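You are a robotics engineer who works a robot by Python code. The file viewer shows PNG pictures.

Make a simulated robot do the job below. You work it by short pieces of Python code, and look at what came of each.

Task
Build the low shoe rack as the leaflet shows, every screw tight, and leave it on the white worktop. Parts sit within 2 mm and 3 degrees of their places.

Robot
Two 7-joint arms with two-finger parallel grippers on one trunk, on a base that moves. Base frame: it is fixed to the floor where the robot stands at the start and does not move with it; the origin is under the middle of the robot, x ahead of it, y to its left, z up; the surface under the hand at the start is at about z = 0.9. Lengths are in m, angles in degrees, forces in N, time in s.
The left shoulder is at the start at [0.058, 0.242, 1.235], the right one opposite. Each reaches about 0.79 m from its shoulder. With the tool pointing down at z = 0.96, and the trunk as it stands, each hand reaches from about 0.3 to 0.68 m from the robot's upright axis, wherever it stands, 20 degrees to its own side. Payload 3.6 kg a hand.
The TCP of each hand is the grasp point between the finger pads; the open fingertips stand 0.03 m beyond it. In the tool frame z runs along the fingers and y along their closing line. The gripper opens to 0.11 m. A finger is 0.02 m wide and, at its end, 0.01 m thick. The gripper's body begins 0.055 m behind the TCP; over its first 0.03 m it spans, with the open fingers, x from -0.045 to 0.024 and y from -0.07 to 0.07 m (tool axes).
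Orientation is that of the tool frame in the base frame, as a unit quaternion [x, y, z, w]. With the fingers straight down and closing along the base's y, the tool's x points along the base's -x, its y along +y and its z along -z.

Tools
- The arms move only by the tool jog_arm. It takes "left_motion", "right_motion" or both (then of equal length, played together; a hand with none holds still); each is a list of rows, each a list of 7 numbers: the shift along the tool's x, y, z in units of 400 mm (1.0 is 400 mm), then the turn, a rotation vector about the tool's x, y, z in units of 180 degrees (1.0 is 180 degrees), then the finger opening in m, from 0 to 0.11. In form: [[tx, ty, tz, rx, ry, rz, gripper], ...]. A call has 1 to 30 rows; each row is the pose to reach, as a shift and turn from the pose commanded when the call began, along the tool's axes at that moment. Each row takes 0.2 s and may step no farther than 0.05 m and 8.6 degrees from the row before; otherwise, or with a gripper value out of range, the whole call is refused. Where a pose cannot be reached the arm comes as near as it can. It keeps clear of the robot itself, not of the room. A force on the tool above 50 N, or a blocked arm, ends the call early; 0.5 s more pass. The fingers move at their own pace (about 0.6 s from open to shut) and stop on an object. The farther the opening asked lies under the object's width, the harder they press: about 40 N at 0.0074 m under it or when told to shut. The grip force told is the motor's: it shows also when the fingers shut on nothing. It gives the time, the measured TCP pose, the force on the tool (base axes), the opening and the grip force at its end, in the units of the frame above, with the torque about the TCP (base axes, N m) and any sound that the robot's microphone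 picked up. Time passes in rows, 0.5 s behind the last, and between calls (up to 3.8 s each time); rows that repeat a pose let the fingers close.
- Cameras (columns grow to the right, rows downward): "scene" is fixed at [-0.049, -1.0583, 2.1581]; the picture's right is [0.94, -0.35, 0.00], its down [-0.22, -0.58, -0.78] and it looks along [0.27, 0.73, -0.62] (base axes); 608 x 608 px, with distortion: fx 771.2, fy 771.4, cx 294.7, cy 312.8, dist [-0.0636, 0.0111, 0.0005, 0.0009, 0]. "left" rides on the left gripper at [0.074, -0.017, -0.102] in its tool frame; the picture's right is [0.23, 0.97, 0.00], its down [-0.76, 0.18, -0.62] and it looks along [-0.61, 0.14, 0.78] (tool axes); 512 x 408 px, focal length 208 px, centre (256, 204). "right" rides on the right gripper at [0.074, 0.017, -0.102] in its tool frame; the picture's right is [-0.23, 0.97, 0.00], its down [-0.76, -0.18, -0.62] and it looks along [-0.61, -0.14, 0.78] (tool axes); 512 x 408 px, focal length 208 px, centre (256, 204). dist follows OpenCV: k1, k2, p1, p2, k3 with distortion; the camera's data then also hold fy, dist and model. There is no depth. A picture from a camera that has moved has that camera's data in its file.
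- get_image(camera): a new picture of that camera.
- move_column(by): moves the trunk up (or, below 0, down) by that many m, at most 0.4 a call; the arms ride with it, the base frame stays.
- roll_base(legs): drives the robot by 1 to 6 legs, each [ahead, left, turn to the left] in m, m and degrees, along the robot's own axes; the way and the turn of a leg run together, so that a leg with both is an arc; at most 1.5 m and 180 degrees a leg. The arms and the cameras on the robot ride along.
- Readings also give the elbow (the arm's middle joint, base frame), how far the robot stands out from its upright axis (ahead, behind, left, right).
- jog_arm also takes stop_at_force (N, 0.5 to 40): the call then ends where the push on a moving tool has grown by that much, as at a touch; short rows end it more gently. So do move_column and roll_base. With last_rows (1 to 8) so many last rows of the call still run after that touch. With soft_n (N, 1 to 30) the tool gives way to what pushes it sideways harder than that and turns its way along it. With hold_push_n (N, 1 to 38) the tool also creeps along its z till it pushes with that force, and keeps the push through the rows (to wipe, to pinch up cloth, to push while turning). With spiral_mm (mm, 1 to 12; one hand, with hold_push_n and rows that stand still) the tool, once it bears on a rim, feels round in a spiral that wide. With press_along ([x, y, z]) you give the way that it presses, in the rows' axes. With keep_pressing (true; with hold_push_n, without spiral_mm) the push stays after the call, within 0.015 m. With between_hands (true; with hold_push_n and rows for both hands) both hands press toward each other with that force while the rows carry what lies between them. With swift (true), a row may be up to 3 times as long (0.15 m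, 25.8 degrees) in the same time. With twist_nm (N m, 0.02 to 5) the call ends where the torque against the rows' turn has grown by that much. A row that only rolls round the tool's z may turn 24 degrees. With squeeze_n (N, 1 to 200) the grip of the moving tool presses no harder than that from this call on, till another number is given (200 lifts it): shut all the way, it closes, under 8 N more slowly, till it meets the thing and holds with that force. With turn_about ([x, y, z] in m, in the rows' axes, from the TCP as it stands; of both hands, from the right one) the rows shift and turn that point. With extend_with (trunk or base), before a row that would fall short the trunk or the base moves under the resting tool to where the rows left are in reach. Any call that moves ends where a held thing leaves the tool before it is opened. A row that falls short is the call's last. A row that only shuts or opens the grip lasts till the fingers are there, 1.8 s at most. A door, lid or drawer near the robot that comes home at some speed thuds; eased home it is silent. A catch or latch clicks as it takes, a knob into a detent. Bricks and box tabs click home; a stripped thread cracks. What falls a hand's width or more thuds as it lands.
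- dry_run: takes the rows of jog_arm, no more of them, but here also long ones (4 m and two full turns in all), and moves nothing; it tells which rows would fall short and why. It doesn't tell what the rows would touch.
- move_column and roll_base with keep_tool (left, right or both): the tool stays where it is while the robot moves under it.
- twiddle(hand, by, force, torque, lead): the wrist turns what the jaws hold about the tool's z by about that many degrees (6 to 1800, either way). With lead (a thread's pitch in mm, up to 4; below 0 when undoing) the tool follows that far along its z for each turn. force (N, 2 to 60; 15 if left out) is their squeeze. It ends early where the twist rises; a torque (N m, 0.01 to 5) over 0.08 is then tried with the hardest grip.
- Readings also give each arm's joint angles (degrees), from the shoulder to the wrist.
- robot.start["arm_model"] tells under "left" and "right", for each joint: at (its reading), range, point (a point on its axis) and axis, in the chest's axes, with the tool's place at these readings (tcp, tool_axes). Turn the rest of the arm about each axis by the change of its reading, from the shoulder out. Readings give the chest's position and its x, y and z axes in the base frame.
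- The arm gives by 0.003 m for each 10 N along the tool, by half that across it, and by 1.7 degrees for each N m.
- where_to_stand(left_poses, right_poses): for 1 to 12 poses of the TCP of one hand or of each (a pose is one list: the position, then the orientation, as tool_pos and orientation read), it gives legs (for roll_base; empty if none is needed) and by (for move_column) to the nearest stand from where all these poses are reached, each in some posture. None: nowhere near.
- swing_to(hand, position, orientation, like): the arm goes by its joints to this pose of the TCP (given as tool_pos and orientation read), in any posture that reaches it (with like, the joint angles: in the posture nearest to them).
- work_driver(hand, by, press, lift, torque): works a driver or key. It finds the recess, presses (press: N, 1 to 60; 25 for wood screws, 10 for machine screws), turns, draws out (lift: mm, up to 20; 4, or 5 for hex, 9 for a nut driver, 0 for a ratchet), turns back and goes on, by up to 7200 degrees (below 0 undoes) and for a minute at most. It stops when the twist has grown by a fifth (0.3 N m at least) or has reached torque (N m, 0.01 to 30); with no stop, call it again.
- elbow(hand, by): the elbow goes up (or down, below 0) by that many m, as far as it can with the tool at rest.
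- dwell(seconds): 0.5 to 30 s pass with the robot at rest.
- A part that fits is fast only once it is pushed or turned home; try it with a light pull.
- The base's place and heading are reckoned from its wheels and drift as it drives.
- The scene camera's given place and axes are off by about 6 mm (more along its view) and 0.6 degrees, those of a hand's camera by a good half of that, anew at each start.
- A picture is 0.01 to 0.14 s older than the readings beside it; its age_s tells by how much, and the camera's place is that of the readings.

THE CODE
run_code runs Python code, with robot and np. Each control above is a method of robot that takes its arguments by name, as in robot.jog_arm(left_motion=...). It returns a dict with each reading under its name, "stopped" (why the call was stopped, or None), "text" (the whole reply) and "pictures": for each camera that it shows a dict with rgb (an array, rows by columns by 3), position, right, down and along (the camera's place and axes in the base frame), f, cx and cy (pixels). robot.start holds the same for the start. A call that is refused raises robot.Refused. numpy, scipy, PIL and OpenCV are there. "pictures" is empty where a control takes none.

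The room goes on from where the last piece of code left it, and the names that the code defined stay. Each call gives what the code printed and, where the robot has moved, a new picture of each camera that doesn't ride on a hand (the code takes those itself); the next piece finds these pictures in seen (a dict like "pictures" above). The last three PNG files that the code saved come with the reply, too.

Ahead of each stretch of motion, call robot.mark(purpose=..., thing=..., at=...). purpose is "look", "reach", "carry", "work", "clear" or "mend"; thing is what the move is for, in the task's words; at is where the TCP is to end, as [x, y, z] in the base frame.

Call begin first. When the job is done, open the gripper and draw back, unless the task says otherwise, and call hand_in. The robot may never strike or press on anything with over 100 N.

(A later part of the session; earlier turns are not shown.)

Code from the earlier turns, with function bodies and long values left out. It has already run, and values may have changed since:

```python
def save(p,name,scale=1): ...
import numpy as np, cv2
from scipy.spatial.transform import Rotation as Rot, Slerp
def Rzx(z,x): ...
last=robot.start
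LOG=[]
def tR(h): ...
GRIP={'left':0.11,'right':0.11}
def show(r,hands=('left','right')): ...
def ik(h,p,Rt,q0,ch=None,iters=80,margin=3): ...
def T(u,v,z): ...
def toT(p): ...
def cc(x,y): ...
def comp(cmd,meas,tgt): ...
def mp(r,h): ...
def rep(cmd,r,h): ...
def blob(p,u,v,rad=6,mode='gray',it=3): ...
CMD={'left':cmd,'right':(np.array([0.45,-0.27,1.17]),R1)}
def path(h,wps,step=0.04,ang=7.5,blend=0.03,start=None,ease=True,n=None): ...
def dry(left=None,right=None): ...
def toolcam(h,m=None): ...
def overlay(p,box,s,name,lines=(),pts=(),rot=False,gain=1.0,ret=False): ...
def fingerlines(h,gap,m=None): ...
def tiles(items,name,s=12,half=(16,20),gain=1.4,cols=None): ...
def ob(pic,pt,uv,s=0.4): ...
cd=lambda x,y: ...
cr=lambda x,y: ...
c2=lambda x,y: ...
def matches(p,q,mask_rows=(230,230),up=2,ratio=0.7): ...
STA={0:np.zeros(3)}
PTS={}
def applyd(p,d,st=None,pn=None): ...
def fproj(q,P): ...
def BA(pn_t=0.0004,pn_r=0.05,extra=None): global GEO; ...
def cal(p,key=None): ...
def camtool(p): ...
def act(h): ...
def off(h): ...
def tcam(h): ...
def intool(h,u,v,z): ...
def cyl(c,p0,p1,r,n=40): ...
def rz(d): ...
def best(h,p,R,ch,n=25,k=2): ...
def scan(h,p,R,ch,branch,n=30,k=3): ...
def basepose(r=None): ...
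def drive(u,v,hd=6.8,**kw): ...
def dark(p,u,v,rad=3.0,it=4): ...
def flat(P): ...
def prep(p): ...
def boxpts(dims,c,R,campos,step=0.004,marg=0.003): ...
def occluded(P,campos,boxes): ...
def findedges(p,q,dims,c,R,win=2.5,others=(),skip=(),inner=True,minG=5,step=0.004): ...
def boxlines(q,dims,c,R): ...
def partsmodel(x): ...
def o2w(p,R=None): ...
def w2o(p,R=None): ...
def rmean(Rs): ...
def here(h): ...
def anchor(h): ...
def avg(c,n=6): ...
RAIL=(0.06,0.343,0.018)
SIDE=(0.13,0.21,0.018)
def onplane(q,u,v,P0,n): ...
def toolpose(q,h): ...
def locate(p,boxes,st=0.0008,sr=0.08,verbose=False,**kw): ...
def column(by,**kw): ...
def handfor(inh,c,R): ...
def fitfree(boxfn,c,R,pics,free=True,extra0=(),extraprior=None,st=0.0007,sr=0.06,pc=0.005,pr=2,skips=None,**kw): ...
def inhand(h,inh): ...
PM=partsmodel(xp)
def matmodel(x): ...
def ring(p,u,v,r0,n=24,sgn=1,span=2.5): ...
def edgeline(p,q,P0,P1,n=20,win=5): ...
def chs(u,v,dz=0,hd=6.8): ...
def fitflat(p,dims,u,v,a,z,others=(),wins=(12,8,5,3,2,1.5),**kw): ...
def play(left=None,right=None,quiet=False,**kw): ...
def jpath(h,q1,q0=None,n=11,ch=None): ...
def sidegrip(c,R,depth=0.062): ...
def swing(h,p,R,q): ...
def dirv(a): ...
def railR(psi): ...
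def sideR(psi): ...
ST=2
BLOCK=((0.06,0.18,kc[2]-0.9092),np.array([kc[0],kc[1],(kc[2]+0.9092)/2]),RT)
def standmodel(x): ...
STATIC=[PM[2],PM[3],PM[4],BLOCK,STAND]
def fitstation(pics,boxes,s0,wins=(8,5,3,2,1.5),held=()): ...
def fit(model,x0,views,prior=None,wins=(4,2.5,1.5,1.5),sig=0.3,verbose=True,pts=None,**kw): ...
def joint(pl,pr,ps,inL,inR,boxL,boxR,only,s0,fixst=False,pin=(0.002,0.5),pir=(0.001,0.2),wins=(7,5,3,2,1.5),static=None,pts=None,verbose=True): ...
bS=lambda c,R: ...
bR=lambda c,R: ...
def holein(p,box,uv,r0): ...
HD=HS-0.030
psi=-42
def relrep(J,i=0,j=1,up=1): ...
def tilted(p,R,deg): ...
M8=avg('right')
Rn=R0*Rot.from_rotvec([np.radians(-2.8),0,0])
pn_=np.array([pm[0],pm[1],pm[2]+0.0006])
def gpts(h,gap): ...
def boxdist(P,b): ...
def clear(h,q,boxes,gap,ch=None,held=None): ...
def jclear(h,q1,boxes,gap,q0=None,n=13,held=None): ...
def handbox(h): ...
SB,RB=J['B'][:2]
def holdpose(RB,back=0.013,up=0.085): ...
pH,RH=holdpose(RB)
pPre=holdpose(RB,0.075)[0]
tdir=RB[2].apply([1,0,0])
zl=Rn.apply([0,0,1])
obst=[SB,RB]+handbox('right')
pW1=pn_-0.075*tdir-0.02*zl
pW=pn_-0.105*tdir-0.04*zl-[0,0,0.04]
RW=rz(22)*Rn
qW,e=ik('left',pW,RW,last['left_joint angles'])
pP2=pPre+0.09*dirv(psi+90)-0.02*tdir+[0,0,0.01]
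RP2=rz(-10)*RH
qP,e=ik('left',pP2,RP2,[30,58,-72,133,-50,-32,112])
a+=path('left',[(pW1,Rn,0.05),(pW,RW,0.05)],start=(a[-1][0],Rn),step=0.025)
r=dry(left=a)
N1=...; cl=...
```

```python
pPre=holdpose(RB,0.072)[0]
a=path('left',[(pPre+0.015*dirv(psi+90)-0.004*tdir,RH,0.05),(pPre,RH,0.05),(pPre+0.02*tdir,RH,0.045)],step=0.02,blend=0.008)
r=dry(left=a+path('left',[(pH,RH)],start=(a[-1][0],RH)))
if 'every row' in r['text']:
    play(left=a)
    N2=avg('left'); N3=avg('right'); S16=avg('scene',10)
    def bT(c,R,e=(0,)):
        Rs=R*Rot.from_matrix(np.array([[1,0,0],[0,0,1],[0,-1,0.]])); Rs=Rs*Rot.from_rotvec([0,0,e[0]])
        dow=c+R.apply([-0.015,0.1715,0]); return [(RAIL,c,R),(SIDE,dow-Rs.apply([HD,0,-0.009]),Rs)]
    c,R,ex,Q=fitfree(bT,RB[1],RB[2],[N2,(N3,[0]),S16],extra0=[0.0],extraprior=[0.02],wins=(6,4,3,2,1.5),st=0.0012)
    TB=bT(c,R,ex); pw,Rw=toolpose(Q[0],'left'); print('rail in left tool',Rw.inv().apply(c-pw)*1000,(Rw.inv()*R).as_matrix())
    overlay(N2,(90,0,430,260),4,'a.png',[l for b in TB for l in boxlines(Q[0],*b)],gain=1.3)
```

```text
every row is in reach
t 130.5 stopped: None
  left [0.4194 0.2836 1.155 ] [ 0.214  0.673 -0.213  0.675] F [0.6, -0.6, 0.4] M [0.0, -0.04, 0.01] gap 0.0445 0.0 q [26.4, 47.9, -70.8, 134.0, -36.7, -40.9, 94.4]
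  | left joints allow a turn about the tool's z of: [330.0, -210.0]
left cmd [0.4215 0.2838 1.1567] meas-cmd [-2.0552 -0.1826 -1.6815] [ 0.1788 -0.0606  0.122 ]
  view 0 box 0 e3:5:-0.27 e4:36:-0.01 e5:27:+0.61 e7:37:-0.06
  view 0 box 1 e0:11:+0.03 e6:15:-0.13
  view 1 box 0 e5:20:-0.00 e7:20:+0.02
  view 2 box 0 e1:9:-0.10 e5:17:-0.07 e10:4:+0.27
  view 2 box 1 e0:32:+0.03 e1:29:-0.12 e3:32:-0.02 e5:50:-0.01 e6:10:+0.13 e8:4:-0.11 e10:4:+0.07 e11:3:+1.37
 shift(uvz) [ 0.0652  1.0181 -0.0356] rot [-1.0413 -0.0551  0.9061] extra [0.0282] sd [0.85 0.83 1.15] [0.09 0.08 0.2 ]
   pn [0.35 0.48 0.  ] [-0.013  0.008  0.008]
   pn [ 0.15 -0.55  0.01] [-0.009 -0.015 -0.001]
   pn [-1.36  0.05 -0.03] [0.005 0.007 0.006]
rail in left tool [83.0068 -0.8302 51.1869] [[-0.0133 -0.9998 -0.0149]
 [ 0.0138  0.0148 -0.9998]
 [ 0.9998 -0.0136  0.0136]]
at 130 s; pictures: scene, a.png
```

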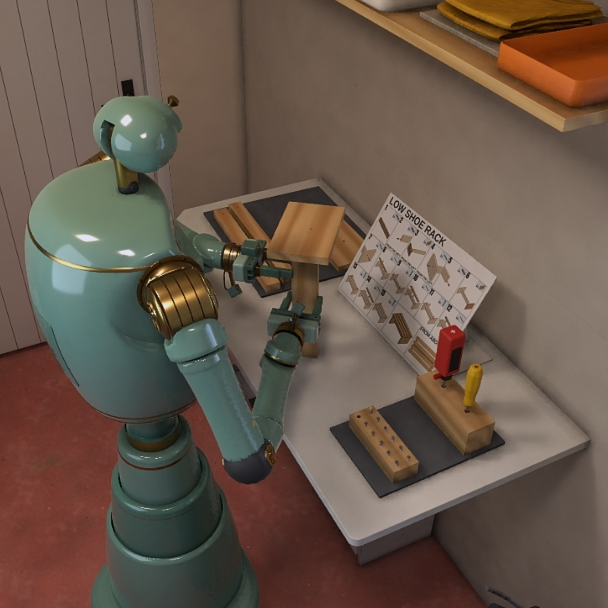

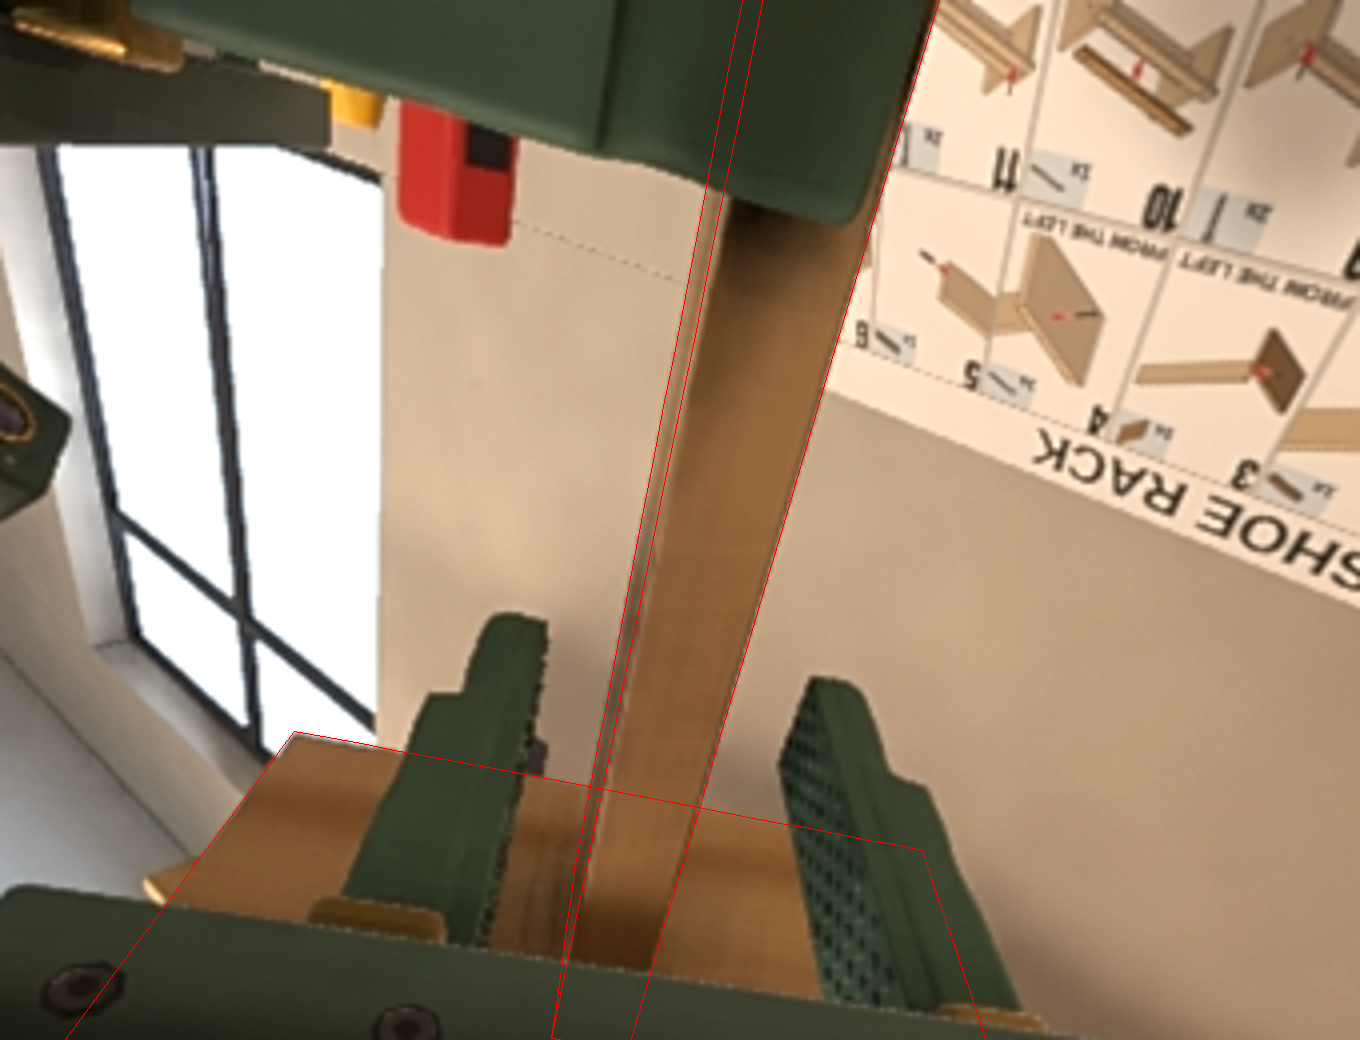

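```python
for r_ in LOG[-6:]: print(r_['time'],r_['right_tool_pos'],r_['right_orientation'],r_['right_wrist_force'],r_['right_moment'],r_['left_wrist_force'])
c,R,ex,Q=fitfree(bT,c,R,[N1,N2,(N3,[0]),S16],extra0=[0.028],extraprior=[0.05],wins=(4,3,2,1.5),st=0.0012)
TB=bT(c,R,ex); print(toT(c),np.degrees(toT(R.apply([0,1,0]))[:2]),'rail yaw',np.degrees(np.arctan2(*toT(R.apply([1,0,0]))[1::-1])),'twist',np.degrees(ex))
overlay(N1,(40,0,300,260),5,'a.png',[l for b in TB for l in boxlines(Q[0],*b)],gain=1.3)
overlay(S16,(255,180,360,370),6,'b.png',[l for b in TB for l in boxlines(Q[3],*b)])
overlay(N3,(100,0,340,250),4,'c.png',boxlines(cal(M8),*RB))
```

```text
118.8 [0.45, 0.2337, 1.073] [0.626, 0.325, 0.628, -0.327] [2.8, 0.6, 2.6] [-0.09, 0.15, -0.17] [-2.2, 0.2, 9.6]
121.0 [0.4495, 0.2338, 1.073] [0.626, 0.325, 0.63, -0.326] [2.2, 1.1, 2.7] [0.01, -0.09, -0.16] [0.5, 0.4, 22.3]
122.3 [0.4496, 0.2334, 1.073] [0.626, 0.325, 0.629, -0.327] [-0.2, 0.2, 2.3] [0.08, -0.17, -0.02] [0.0, -0.3, -1.9]
125.0 [0.4499, 0.2333, 1.0728] [0.625, 0.326, 0.629, -0.327] [1.3, -1.0, 4.3] [0.04, -0.11, -0.05] [-0.5, -0.3, 0.2]
128.6 [0.4498, 0.2334, 1.0727] [0.625, 0.325, 0.629, -0.327] [1.6, -0.8, 3.3] [0.02, -0.14, -0.03] [0.0, -0.1, -0.5]
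130.5 [0.4497, 0.2334, 1.0727] [0.625, 0.325, 0.63, -0.328] [2.5, -1.0, 3.7] [0.08, -0.16, -0.04] [0.6, -0.6, 0.4]
  view 0 box 0 e4:38:-0.28 e5:8:+0.87 e6:32:-0.45 e9:3:+0.08
  view 0 box 1 e0:16:-0.13 e2:29:-0.01 e4:28:+0.14 e6:26:+0.01
  view 1 box 0 e3:5:-0.32 e4:37:-0.05 e5:31:+0.56 e7:38:+0.09
  view 1 box 1 e0:11:+0.09 e6:14:-0.17
  view 2 box 0 e5:22:-0.03 e7:22:+0.10
  view 3 box 0 e1:9:-0.05 e5:17:-0.07 e10:4:+0.26
  view 3 box 1 e0:32:+0.02 e1:29:-0.13 e3:32:-0.05 e5:51:-0.00 e6:10:+0.16 e8:4:-0.11 e10:4:+0.10 e11:3:+1.38
 shift(uvz) [-0.2486 -0.6751  1.0281] rot [-0.0012  0.0057 -0.2024] extra [0.0317] sd [0.71 0.7  0.86] [0.08 0.07 0.19]
   pn [ 0.41  1.24 -1.2 ] [ 0.025 -0.009  0.017]
   pn [ 0.03 -0.05  0.92] [-0.024  0.012 -0.004]
   pn [ 0.05 -1.12  0.02] [-0.011 -0.013 -0.002]
   pn [-1.32 -0.08  0.56] [0.006 0.007 0.005]
[0.4848 0.1898 1.0728] [-0.1555  1.2046] rail yaw -41.333928820762516 twist [1.8157]
at 130 s; pictures: a.png, b.png, c.png
```

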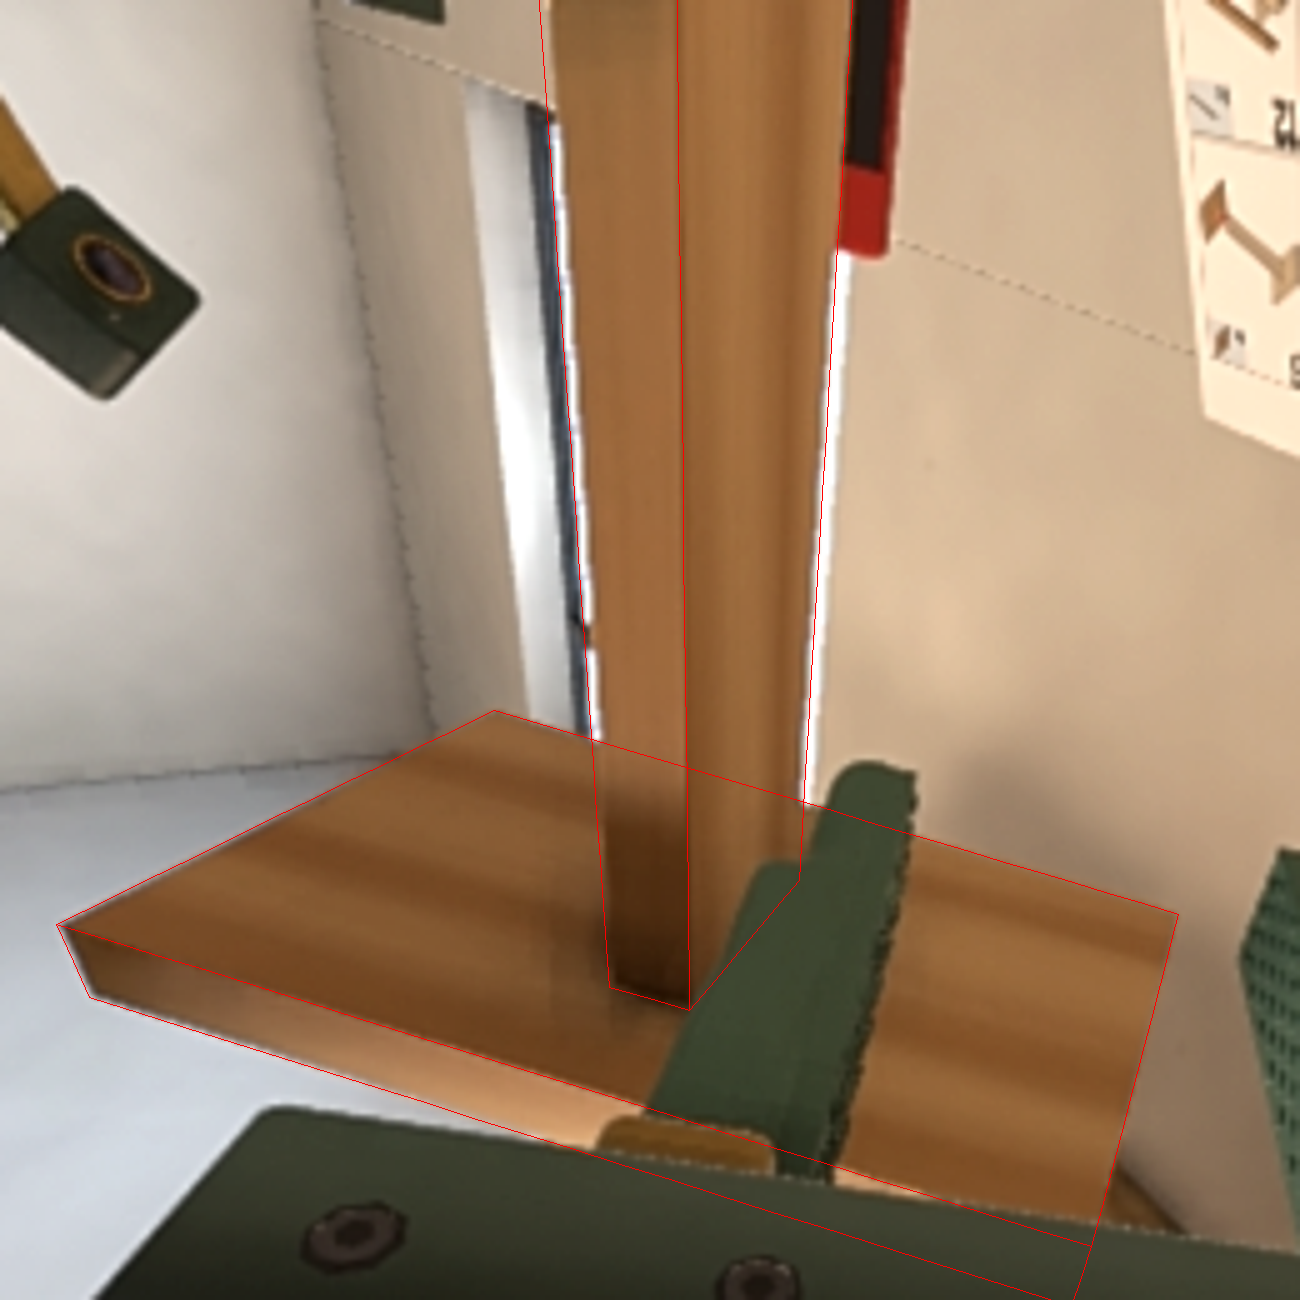

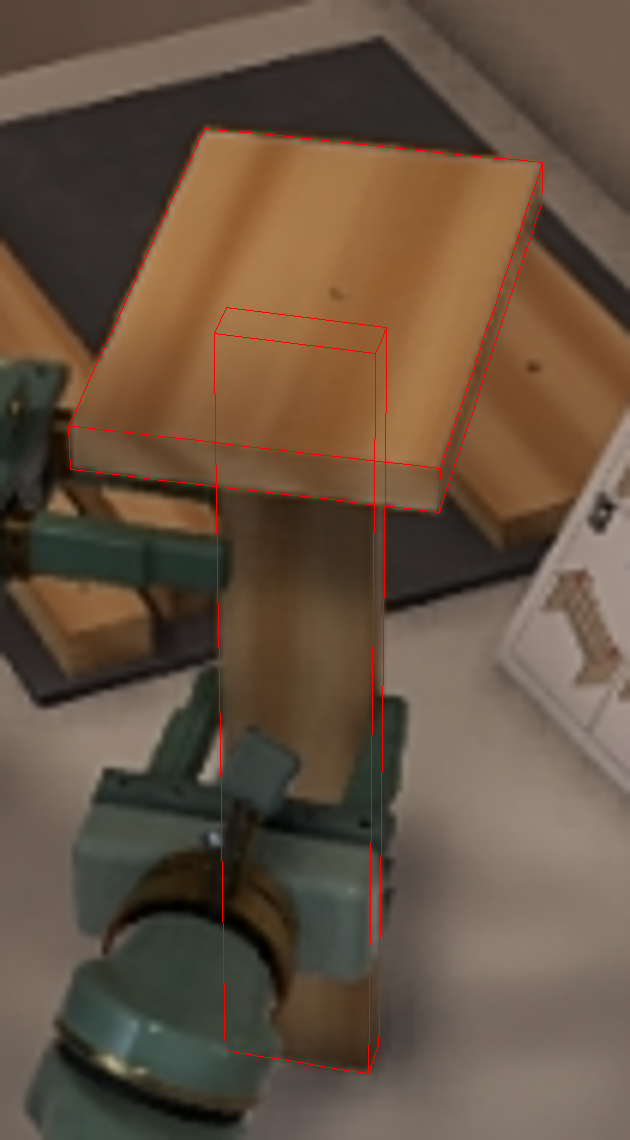

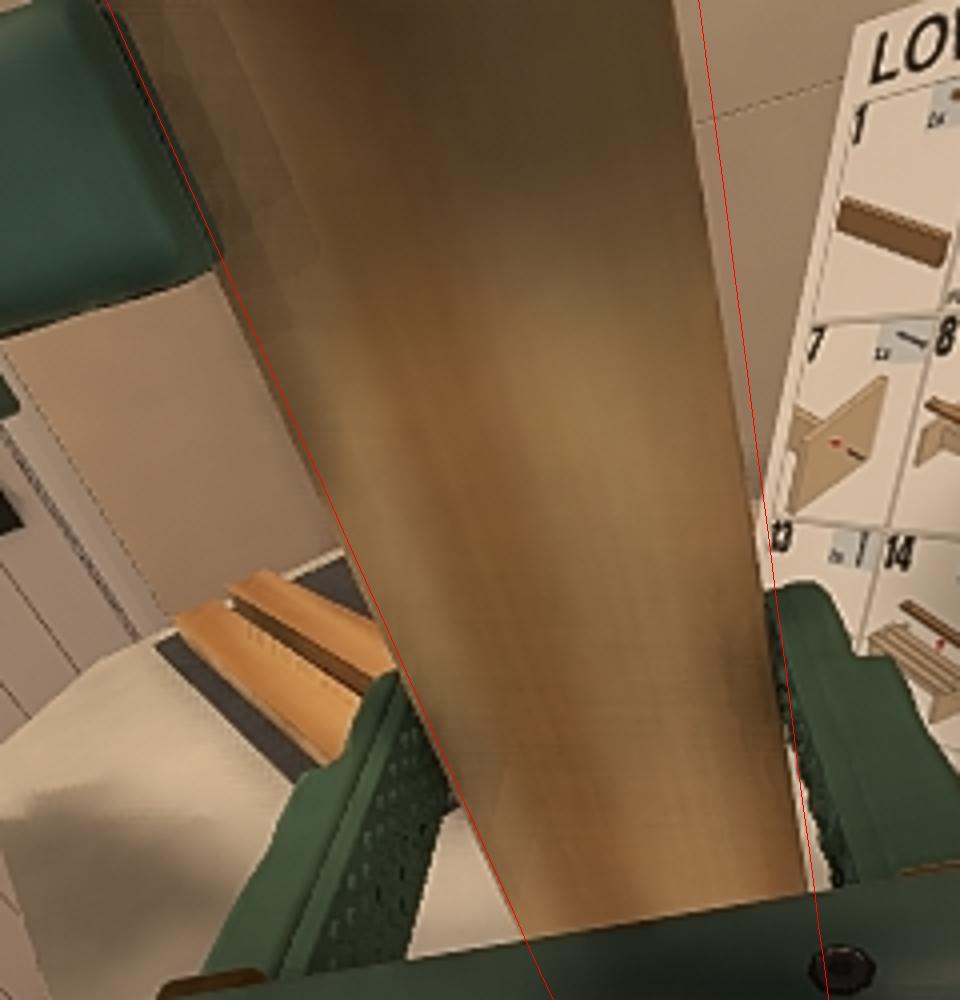

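```python
def cont(h,a,wps,**kw):
    """continue a list of rows, keeping its last pose and opening"""
    g=GRIP[h]; GRIP[h]=a[-1][2]; b=path(h,wps,start=(a[-1][0],a[-1][1]),**kw); GRIP[h]=g; return list(a)+b
def tocmd(h,q,pw,Rw):
    """commanded pose that brings the true tool (seen through camera q, arm unmoved since) to world pose pw,Rw"""
    p,R=toolpose(q,h); pc,Rc=CMD[h]; return pc+Rc.apply(R.inv().apply(pw-p)),Rc*R.inv()*Rw
t_=R.apply([1,0,0]); ax=R.apply([0,1,0])
pH,RH=tocmd('left',Q[1],c-0.013*t_+0.085*ax,Rzx(t_,-ax))
a=path('left',[(pH,RH,0.032)],step=0.012); a+=[(pH,RH,0.024),(pH,RH,0.0)]
r=play(left=a); show(r,['right'])
N4=avg('left'); N5=avg('right'); S17=avg('scene',10)
c,R,ex,Q=fitfree(bT,c,R,[N4,(N5,[0]),S17],extra0=ex,extraprior=[0.05],wins=(4,3,2,1.5),st=0.0012)
pw,Rw=toolpose(Q[0],'left'); TIN=(Rw.inv().apply(c-pw),Rw.inv()*R); print(TIN[0]*1000,TIN[1].as_matrix(),np.degrees(ex))
overlay(N4,(90,0,430,260),4,'a.png',[l for b in bT(c,R,ex) for l in boxlines(Q[0],*b)],gain=1.3)
```

```text
t 132.6 stopped: None
  left [0.4527 0.2628 1.1599] [ 0.203  0.672 -0.219  0.677] F [-1.1, 0.3, 2.4] M [0.01, 0.04, 0.0] gap 0.0176 40.0 q [30.4, 41.6, -70.4, 128.8, -31.5, -41.0, 92.0]
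  | left joints allow a turn about the tool's z of: [330.0, -200.0]
left cmd [0.452  0.2625 1.1587] meas-cmd [0.6684 0.3208 1.1918] [-0.078   0.2572 -0.0616]
t 132.6 stopped: None
  right [0.4499 0.2335 1.0726] [ 0.625  0.326  0.628 -0.328] F [1.1, -0.5, 3.5] M [0.06, -0.06, -0.03] gap 0.06 39.9 q [9.1, 29.2, -51.9, 112.1, -46.4, -7.9, -106.4]
  | left joints allow a turn about the tool's z of: [330.0, -200.0]
  view 0 box 0 e4:13:+0.01 e5:3:+1.09 e7:18:+0.00
  view 0 box 1 e0:10:+0.03 e2:8:+0.11 e6:15:+0.00
  view 1 box 0 e5:23:-0.00 e7:23:+0.02
  view 2 box 0 e1:9:-0.24 e5:13:-0.29 e10:4:+0.10
  view 2 box 1 e0:19:+0.10 e1:30:+0.03 e3:32:-0.11 e5:44:-0.00 e6:15:+0.19 e10:4:-0.03 e11:1:+0.92
 shift(uvz) [0.6978 0.3125 0.179 ] rot [0.002  0.1871 0.286 ] extra [0.0259] sd [0.84 0.82 1.1 ] [0.08 0.09 0.2 ]
   pn [-0.11  0.9  -0.18] [-0.025  0.012  0.006]
   pn [ 0.45 -0.99  0.02] [-0.01  -0.02  -0.004]
   pn [-1.07  0.18  0.42] [0.011 0.005 0.005]
[86.6726  0.3656 13.3281] [[-0.0005 -1.      0.0034]
 [ 0.0066 -0.0034 -1.    ]
 [ 1.     -0.0005  0.0066]] [1.4839]
at 133 s; pictures: scene, a.png
```

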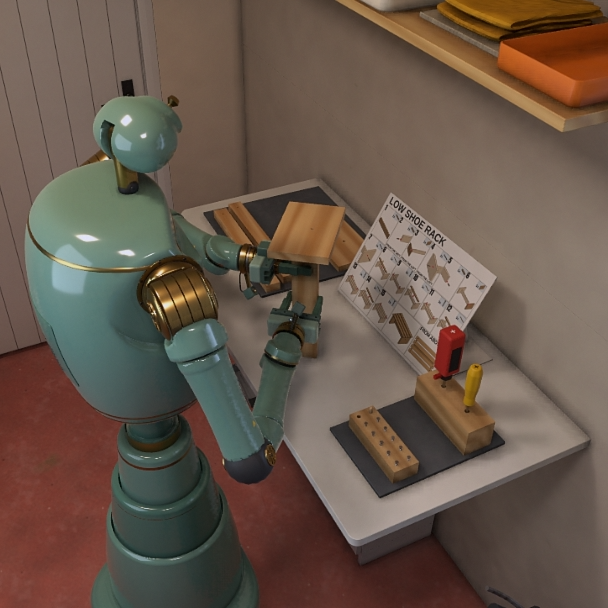

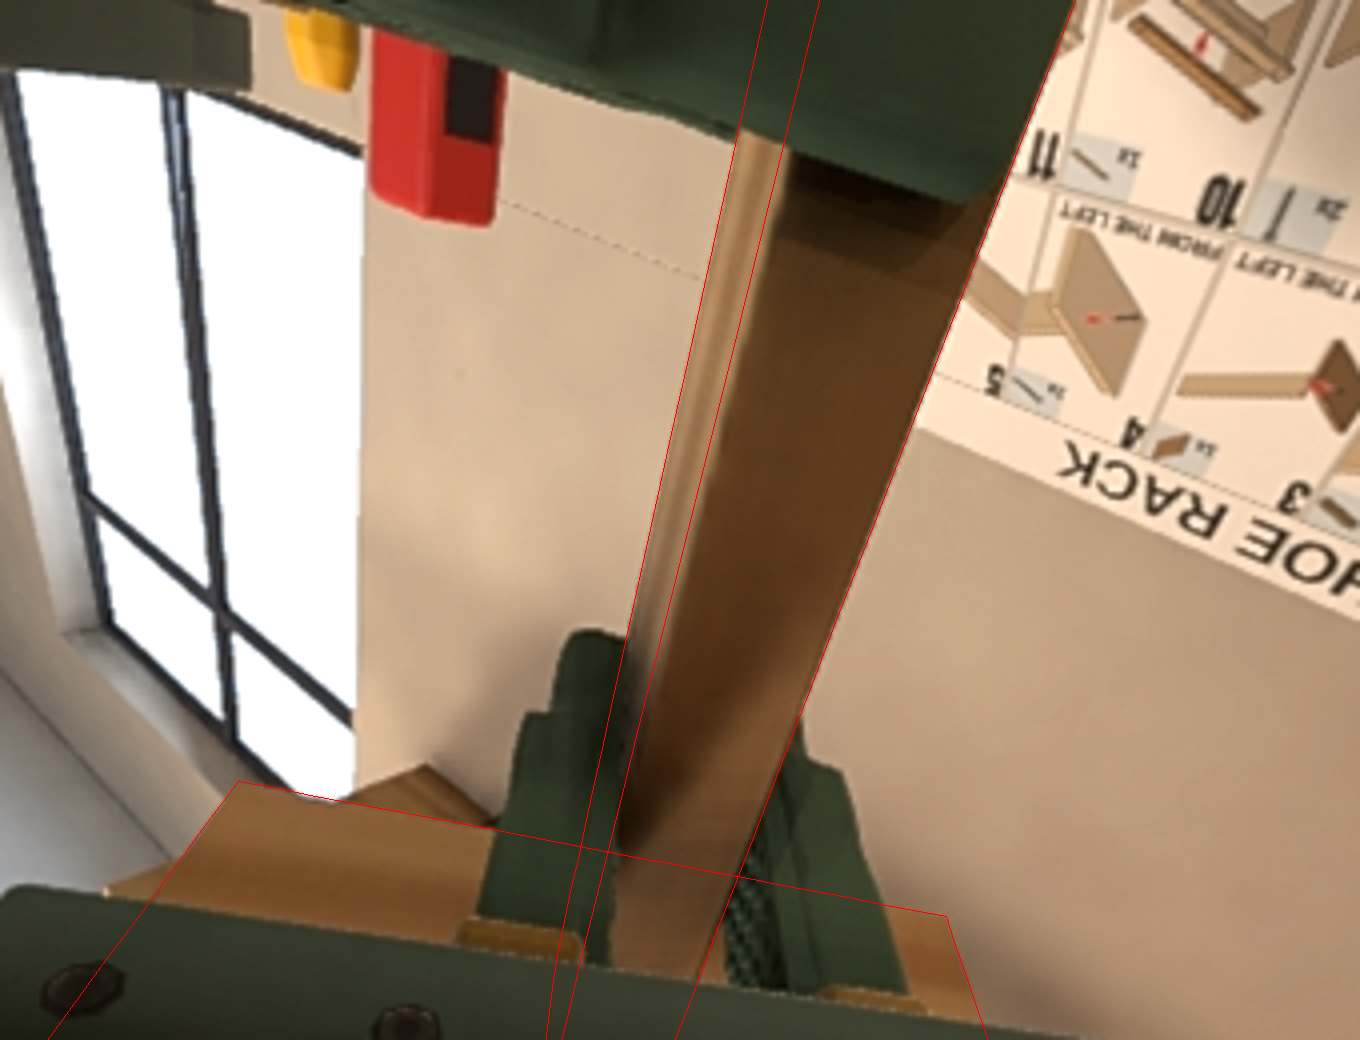

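```python
import inspect
names="unit Rzy Rzx rz dirv railR sideR T toT upd show rep tp tR mp here act anchor path cont play go dry swing drive column o2w w2o avg cal tcam intool toolpose tocmd camtool proj fproj onz onplane tri dark ring cyl save crop overlay tiles fit locate fitfree fitflat joint relrep fitstation boxlines bS bR bT inhand handfor holdpose sidegrip tilted fk ik iks scan chest chs jpath clear jclear handbox gpts".split()
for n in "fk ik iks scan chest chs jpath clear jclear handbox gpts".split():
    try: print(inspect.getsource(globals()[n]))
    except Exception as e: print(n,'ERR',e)
print(CMD,GRIP,STA,ST)
print(c,R,ex,TIN)
print({k:np.round(toT(v),4) for k,v in PTS.items()})
print(type(PM),len(PM),type(STATIC),len(STATIC),BLOCK)
print(last.keys())
```

```text
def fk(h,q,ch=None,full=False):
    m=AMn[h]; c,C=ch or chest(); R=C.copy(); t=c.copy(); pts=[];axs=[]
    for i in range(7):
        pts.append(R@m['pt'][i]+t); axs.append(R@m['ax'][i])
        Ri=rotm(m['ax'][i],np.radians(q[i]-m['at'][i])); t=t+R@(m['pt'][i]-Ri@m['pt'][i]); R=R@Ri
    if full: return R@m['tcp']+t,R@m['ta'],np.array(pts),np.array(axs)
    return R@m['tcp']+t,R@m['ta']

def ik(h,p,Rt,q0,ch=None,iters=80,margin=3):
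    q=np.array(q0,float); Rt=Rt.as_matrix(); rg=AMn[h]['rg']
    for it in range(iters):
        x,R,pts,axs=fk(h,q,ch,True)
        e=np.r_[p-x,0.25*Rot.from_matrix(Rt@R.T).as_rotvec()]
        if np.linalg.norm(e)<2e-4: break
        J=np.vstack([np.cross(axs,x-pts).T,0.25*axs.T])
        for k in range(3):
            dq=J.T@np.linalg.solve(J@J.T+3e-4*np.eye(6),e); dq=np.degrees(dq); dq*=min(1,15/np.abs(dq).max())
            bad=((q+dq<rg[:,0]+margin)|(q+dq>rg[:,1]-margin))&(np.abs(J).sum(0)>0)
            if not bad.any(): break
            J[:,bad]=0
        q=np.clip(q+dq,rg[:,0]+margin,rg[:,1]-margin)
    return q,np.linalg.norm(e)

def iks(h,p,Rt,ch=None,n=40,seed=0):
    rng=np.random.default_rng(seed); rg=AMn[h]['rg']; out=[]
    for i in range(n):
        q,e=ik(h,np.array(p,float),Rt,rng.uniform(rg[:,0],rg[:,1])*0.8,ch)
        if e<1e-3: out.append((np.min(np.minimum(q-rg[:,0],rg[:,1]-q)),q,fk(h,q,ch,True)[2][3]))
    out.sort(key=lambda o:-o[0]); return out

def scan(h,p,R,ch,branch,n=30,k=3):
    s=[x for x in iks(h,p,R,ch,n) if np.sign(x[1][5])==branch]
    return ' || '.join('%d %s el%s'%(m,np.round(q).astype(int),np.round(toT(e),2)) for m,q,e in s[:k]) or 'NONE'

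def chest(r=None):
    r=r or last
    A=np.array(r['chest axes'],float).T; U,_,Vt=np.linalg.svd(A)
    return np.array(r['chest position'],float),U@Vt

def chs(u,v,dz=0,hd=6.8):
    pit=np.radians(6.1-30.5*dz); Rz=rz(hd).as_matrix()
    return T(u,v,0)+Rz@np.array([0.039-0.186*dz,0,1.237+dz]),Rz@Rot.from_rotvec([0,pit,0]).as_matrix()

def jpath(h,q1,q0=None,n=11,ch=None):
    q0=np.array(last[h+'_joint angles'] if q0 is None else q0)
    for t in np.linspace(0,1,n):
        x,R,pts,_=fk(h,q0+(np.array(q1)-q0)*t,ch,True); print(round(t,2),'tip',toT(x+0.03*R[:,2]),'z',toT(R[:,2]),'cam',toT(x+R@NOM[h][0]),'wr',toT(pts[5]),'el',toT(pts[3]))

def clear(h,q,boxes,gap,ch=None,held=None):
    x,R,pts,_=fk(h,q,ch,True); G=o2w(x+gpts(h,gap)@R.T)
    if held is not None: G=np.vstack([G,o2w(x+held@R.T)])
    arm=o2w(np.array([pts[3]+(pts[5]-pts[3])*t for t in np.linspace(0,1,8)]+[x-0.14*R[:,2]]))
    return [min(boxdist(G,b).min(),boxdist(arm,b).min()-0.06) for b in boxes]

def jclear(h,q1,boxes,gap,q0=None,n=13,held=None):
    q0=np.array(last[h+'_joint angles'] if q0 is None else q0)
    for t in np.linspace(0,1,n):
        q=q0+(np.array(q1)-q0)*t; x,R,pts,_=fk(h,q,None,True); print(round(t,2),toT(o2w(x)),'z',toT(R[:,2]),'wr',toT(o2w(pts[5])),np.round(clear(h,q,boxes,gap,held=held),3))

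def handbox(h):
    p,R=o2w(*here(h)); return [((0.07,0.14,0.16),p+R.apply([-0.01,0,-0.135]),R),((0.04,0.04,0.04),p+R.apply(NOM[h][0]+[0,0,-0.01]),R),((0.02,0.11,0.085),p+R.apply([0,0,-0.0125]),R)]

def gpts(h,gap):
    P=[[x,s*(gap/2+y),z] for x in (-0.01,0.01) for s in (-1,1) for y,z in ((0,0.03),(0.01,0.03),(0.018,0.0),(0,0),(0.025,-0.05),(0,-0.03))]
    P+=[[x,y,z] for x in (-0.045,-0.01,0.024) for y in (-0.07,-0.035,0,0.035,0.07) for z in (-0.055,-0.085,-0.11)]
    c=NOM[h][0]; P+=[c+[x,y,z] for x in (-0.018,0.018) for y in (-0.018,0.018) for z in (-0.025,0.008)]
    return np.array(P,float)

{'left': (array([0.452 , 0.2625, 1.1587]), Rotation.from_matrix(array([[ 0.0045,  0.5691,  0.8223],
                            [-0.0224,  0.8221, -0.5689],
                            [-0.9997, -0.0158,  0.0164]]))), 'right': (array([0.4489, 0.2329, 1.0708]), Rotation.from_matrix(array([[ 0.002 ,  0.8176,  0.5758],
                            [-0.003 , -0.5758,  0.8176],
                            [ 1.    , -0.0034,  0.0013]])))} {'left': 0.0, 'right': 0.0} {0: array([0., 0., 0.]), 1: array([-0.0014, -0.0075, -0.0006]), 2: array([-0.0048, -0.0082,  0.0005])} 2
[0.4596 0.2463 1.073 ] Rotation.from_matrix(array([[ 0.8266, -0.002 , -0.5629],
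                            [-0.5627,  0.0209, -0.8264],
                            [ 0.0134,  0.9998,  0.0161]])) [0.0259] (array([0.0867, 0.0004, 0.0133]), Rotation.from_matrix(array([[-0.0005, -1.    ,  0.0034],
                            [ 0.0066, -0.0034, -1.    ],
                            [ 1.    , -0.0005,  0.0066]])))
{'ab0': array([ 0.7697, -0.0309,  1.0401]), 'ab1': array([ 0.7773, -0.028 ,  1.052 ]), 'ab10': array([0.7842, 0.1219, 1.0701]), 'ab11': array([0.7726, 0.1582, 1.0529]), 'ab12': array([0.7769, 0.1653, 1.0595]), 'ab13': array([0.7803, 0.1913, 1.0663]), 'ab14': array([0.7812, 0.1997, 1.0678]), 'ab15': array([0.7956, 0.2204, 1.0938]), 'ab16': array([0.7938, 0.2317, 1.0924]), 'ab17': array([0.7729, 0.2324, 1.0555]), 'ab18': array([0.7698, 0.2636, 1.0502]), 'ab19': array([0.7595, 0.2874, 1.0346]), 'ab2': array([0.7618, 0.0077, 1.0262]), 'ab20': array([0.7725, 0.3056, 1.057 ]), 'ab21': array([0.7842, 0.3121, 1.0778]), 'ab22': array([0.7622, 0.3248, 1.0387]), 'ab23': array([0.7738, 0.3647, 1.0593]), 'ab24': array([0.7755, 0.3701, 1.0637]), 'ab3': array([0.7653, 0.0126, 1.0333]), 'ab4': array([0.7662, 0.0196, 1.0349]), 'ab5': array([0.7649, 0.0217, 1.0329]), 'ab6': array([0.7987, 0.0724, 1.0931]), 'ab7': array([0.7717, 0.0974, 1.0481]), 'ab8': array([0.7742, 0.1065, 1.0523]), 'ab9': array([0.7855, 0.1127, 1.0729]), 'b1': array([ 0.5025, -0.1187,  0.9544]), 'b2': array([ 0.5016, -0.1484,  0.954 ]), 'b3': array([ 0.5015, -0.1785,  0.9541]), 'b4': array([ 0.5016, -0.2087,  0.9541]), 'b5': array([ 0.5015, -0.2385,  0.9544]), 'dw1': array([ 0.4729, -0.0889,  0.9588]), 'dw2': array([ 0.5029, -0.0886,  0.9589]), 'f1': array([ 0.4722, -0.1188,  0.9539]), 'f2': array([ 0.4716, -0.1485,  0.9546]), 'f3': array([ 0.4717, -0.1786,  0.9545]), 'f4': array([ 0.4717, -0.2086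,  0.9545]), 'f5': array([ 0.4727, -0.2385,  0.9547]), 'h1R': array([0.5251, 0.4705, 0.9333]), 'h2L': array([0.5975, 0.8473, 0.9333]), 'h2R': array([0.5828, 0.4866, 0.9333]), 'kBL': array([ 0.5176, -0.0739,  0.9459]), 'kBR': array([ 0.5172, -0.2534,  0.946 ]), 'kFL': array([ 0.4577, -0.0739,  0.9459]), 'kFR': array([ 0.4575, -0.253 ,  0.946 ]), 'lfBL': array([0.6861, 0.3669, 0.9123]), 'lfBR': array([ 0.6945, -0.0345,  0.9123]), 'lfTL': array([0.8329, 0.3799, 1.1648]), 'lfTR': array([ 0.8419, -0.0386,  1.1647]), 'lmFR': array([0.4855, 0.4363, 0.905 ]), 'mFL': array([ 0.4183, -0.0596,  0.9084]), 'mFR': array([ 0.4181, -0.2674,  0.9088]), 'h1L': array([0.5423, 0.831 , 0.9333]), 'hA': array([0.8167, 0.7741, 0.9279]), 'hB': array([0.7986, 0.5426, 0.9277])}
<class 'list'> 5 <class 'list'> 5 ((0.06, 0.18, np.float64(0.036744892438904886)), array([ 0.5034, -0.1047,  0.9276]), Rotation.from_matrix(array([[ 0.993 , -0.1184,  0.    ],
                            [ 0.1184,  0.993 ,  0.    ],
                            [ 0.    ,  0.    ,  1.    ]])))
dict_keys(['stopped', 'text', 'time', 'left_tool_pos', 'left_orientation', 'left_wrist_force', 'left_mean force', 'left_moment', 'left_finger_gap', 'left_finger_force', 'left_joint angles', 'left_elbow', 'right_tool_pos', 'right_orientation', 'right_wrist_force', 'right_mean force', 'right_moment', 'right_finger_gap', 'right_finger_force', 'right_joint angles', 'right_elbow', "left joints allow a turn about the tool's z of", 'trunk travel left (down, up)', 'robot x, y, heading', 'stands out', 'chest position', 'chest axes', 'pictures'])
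at 133 s; pictures: none, as the robot has not moved
```

```python
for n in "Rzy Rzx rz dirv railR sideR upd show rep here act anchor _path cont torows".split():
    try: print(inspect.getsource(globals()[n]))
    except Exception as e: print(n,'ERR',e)
pl=avg('left');pr=avg('right');ps=avg('scene')
save(pl,'l.png',2);save(pr,'r.png',2);save(ps,'s.png',2)
```

```text
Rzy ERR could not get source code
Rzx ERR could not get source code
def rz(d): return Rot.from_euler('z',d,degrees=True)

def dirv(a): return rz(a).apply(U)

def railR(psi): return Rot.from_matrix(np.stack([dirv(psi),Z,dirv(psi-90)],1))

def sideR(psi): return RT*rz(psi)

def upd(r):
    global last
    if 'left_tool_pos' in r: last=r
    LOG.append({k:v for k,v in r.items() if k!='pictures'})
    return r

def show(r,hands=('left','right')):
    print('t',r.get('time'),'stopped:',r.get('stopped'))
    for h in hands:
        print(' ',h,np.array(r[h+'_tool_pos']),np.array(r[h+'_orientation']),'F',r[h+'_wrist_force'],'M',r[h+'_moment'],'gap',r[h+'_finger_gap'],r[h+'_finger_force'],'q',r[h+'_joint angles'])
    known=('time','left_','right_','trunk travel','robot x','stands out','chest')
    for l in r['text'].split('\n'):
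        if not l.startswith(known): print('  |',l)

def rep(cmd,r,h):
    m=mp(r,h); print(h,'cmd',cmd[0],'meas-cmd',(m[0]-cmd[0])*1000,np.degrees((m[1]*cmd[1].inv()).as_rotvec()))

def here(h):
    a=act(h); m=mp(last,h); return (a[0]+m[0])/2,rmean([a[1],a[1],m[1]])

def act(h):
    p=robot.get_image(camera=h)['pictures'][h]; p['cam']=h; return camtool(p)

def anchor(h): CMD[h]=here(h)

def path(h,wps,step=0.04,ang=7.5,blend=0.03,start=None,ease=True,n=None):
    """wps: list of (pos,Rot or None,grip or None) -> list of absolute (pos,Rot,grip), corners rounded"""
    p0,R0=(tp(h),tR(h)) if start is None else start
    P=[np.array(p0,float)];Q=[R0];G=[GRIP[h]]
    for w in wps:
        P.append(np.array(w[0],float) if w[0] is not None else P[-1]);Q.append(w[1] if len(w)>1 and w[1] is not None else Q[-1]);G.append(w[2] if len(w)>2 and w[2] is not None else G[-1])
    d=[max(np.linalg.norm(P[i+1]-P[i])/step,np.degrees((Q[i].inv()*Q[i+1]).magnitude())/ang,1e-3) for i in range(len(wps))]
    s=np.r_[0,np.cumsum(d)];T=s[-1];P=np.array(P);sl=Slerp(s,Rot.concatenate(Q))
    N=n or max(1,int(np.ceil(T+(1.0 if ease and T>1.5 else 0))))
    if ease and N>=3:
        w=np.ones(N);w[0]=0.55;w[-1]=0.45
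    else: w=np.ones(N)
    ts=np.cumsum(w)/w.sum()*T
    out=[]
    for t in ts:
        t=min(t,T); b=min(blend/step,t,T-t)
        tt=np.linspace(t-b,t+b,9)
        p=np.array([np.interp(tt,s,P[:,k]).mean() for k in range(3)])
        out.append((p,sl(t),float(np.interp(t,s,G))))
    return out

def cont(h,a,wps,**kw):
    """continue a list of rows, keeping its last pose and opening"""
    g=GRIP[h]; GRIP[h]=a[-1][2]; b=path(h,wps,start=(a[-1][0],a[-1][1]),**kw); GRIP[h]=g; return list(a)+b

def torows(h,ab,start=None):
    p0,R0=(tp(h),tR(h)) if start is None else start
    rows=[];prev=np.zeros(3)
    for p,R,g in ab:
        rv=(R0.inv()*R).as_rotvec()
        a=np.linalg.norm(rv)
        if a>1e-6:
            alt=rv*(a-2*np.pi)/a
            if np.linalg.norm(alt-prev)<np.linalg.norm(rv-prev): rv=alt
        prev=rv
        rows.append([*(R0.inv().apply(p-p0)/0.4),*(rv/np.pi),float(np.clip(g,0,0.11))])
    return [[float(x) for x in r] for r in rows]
at 133 s; pictures: l.png, r.png, s.png
```

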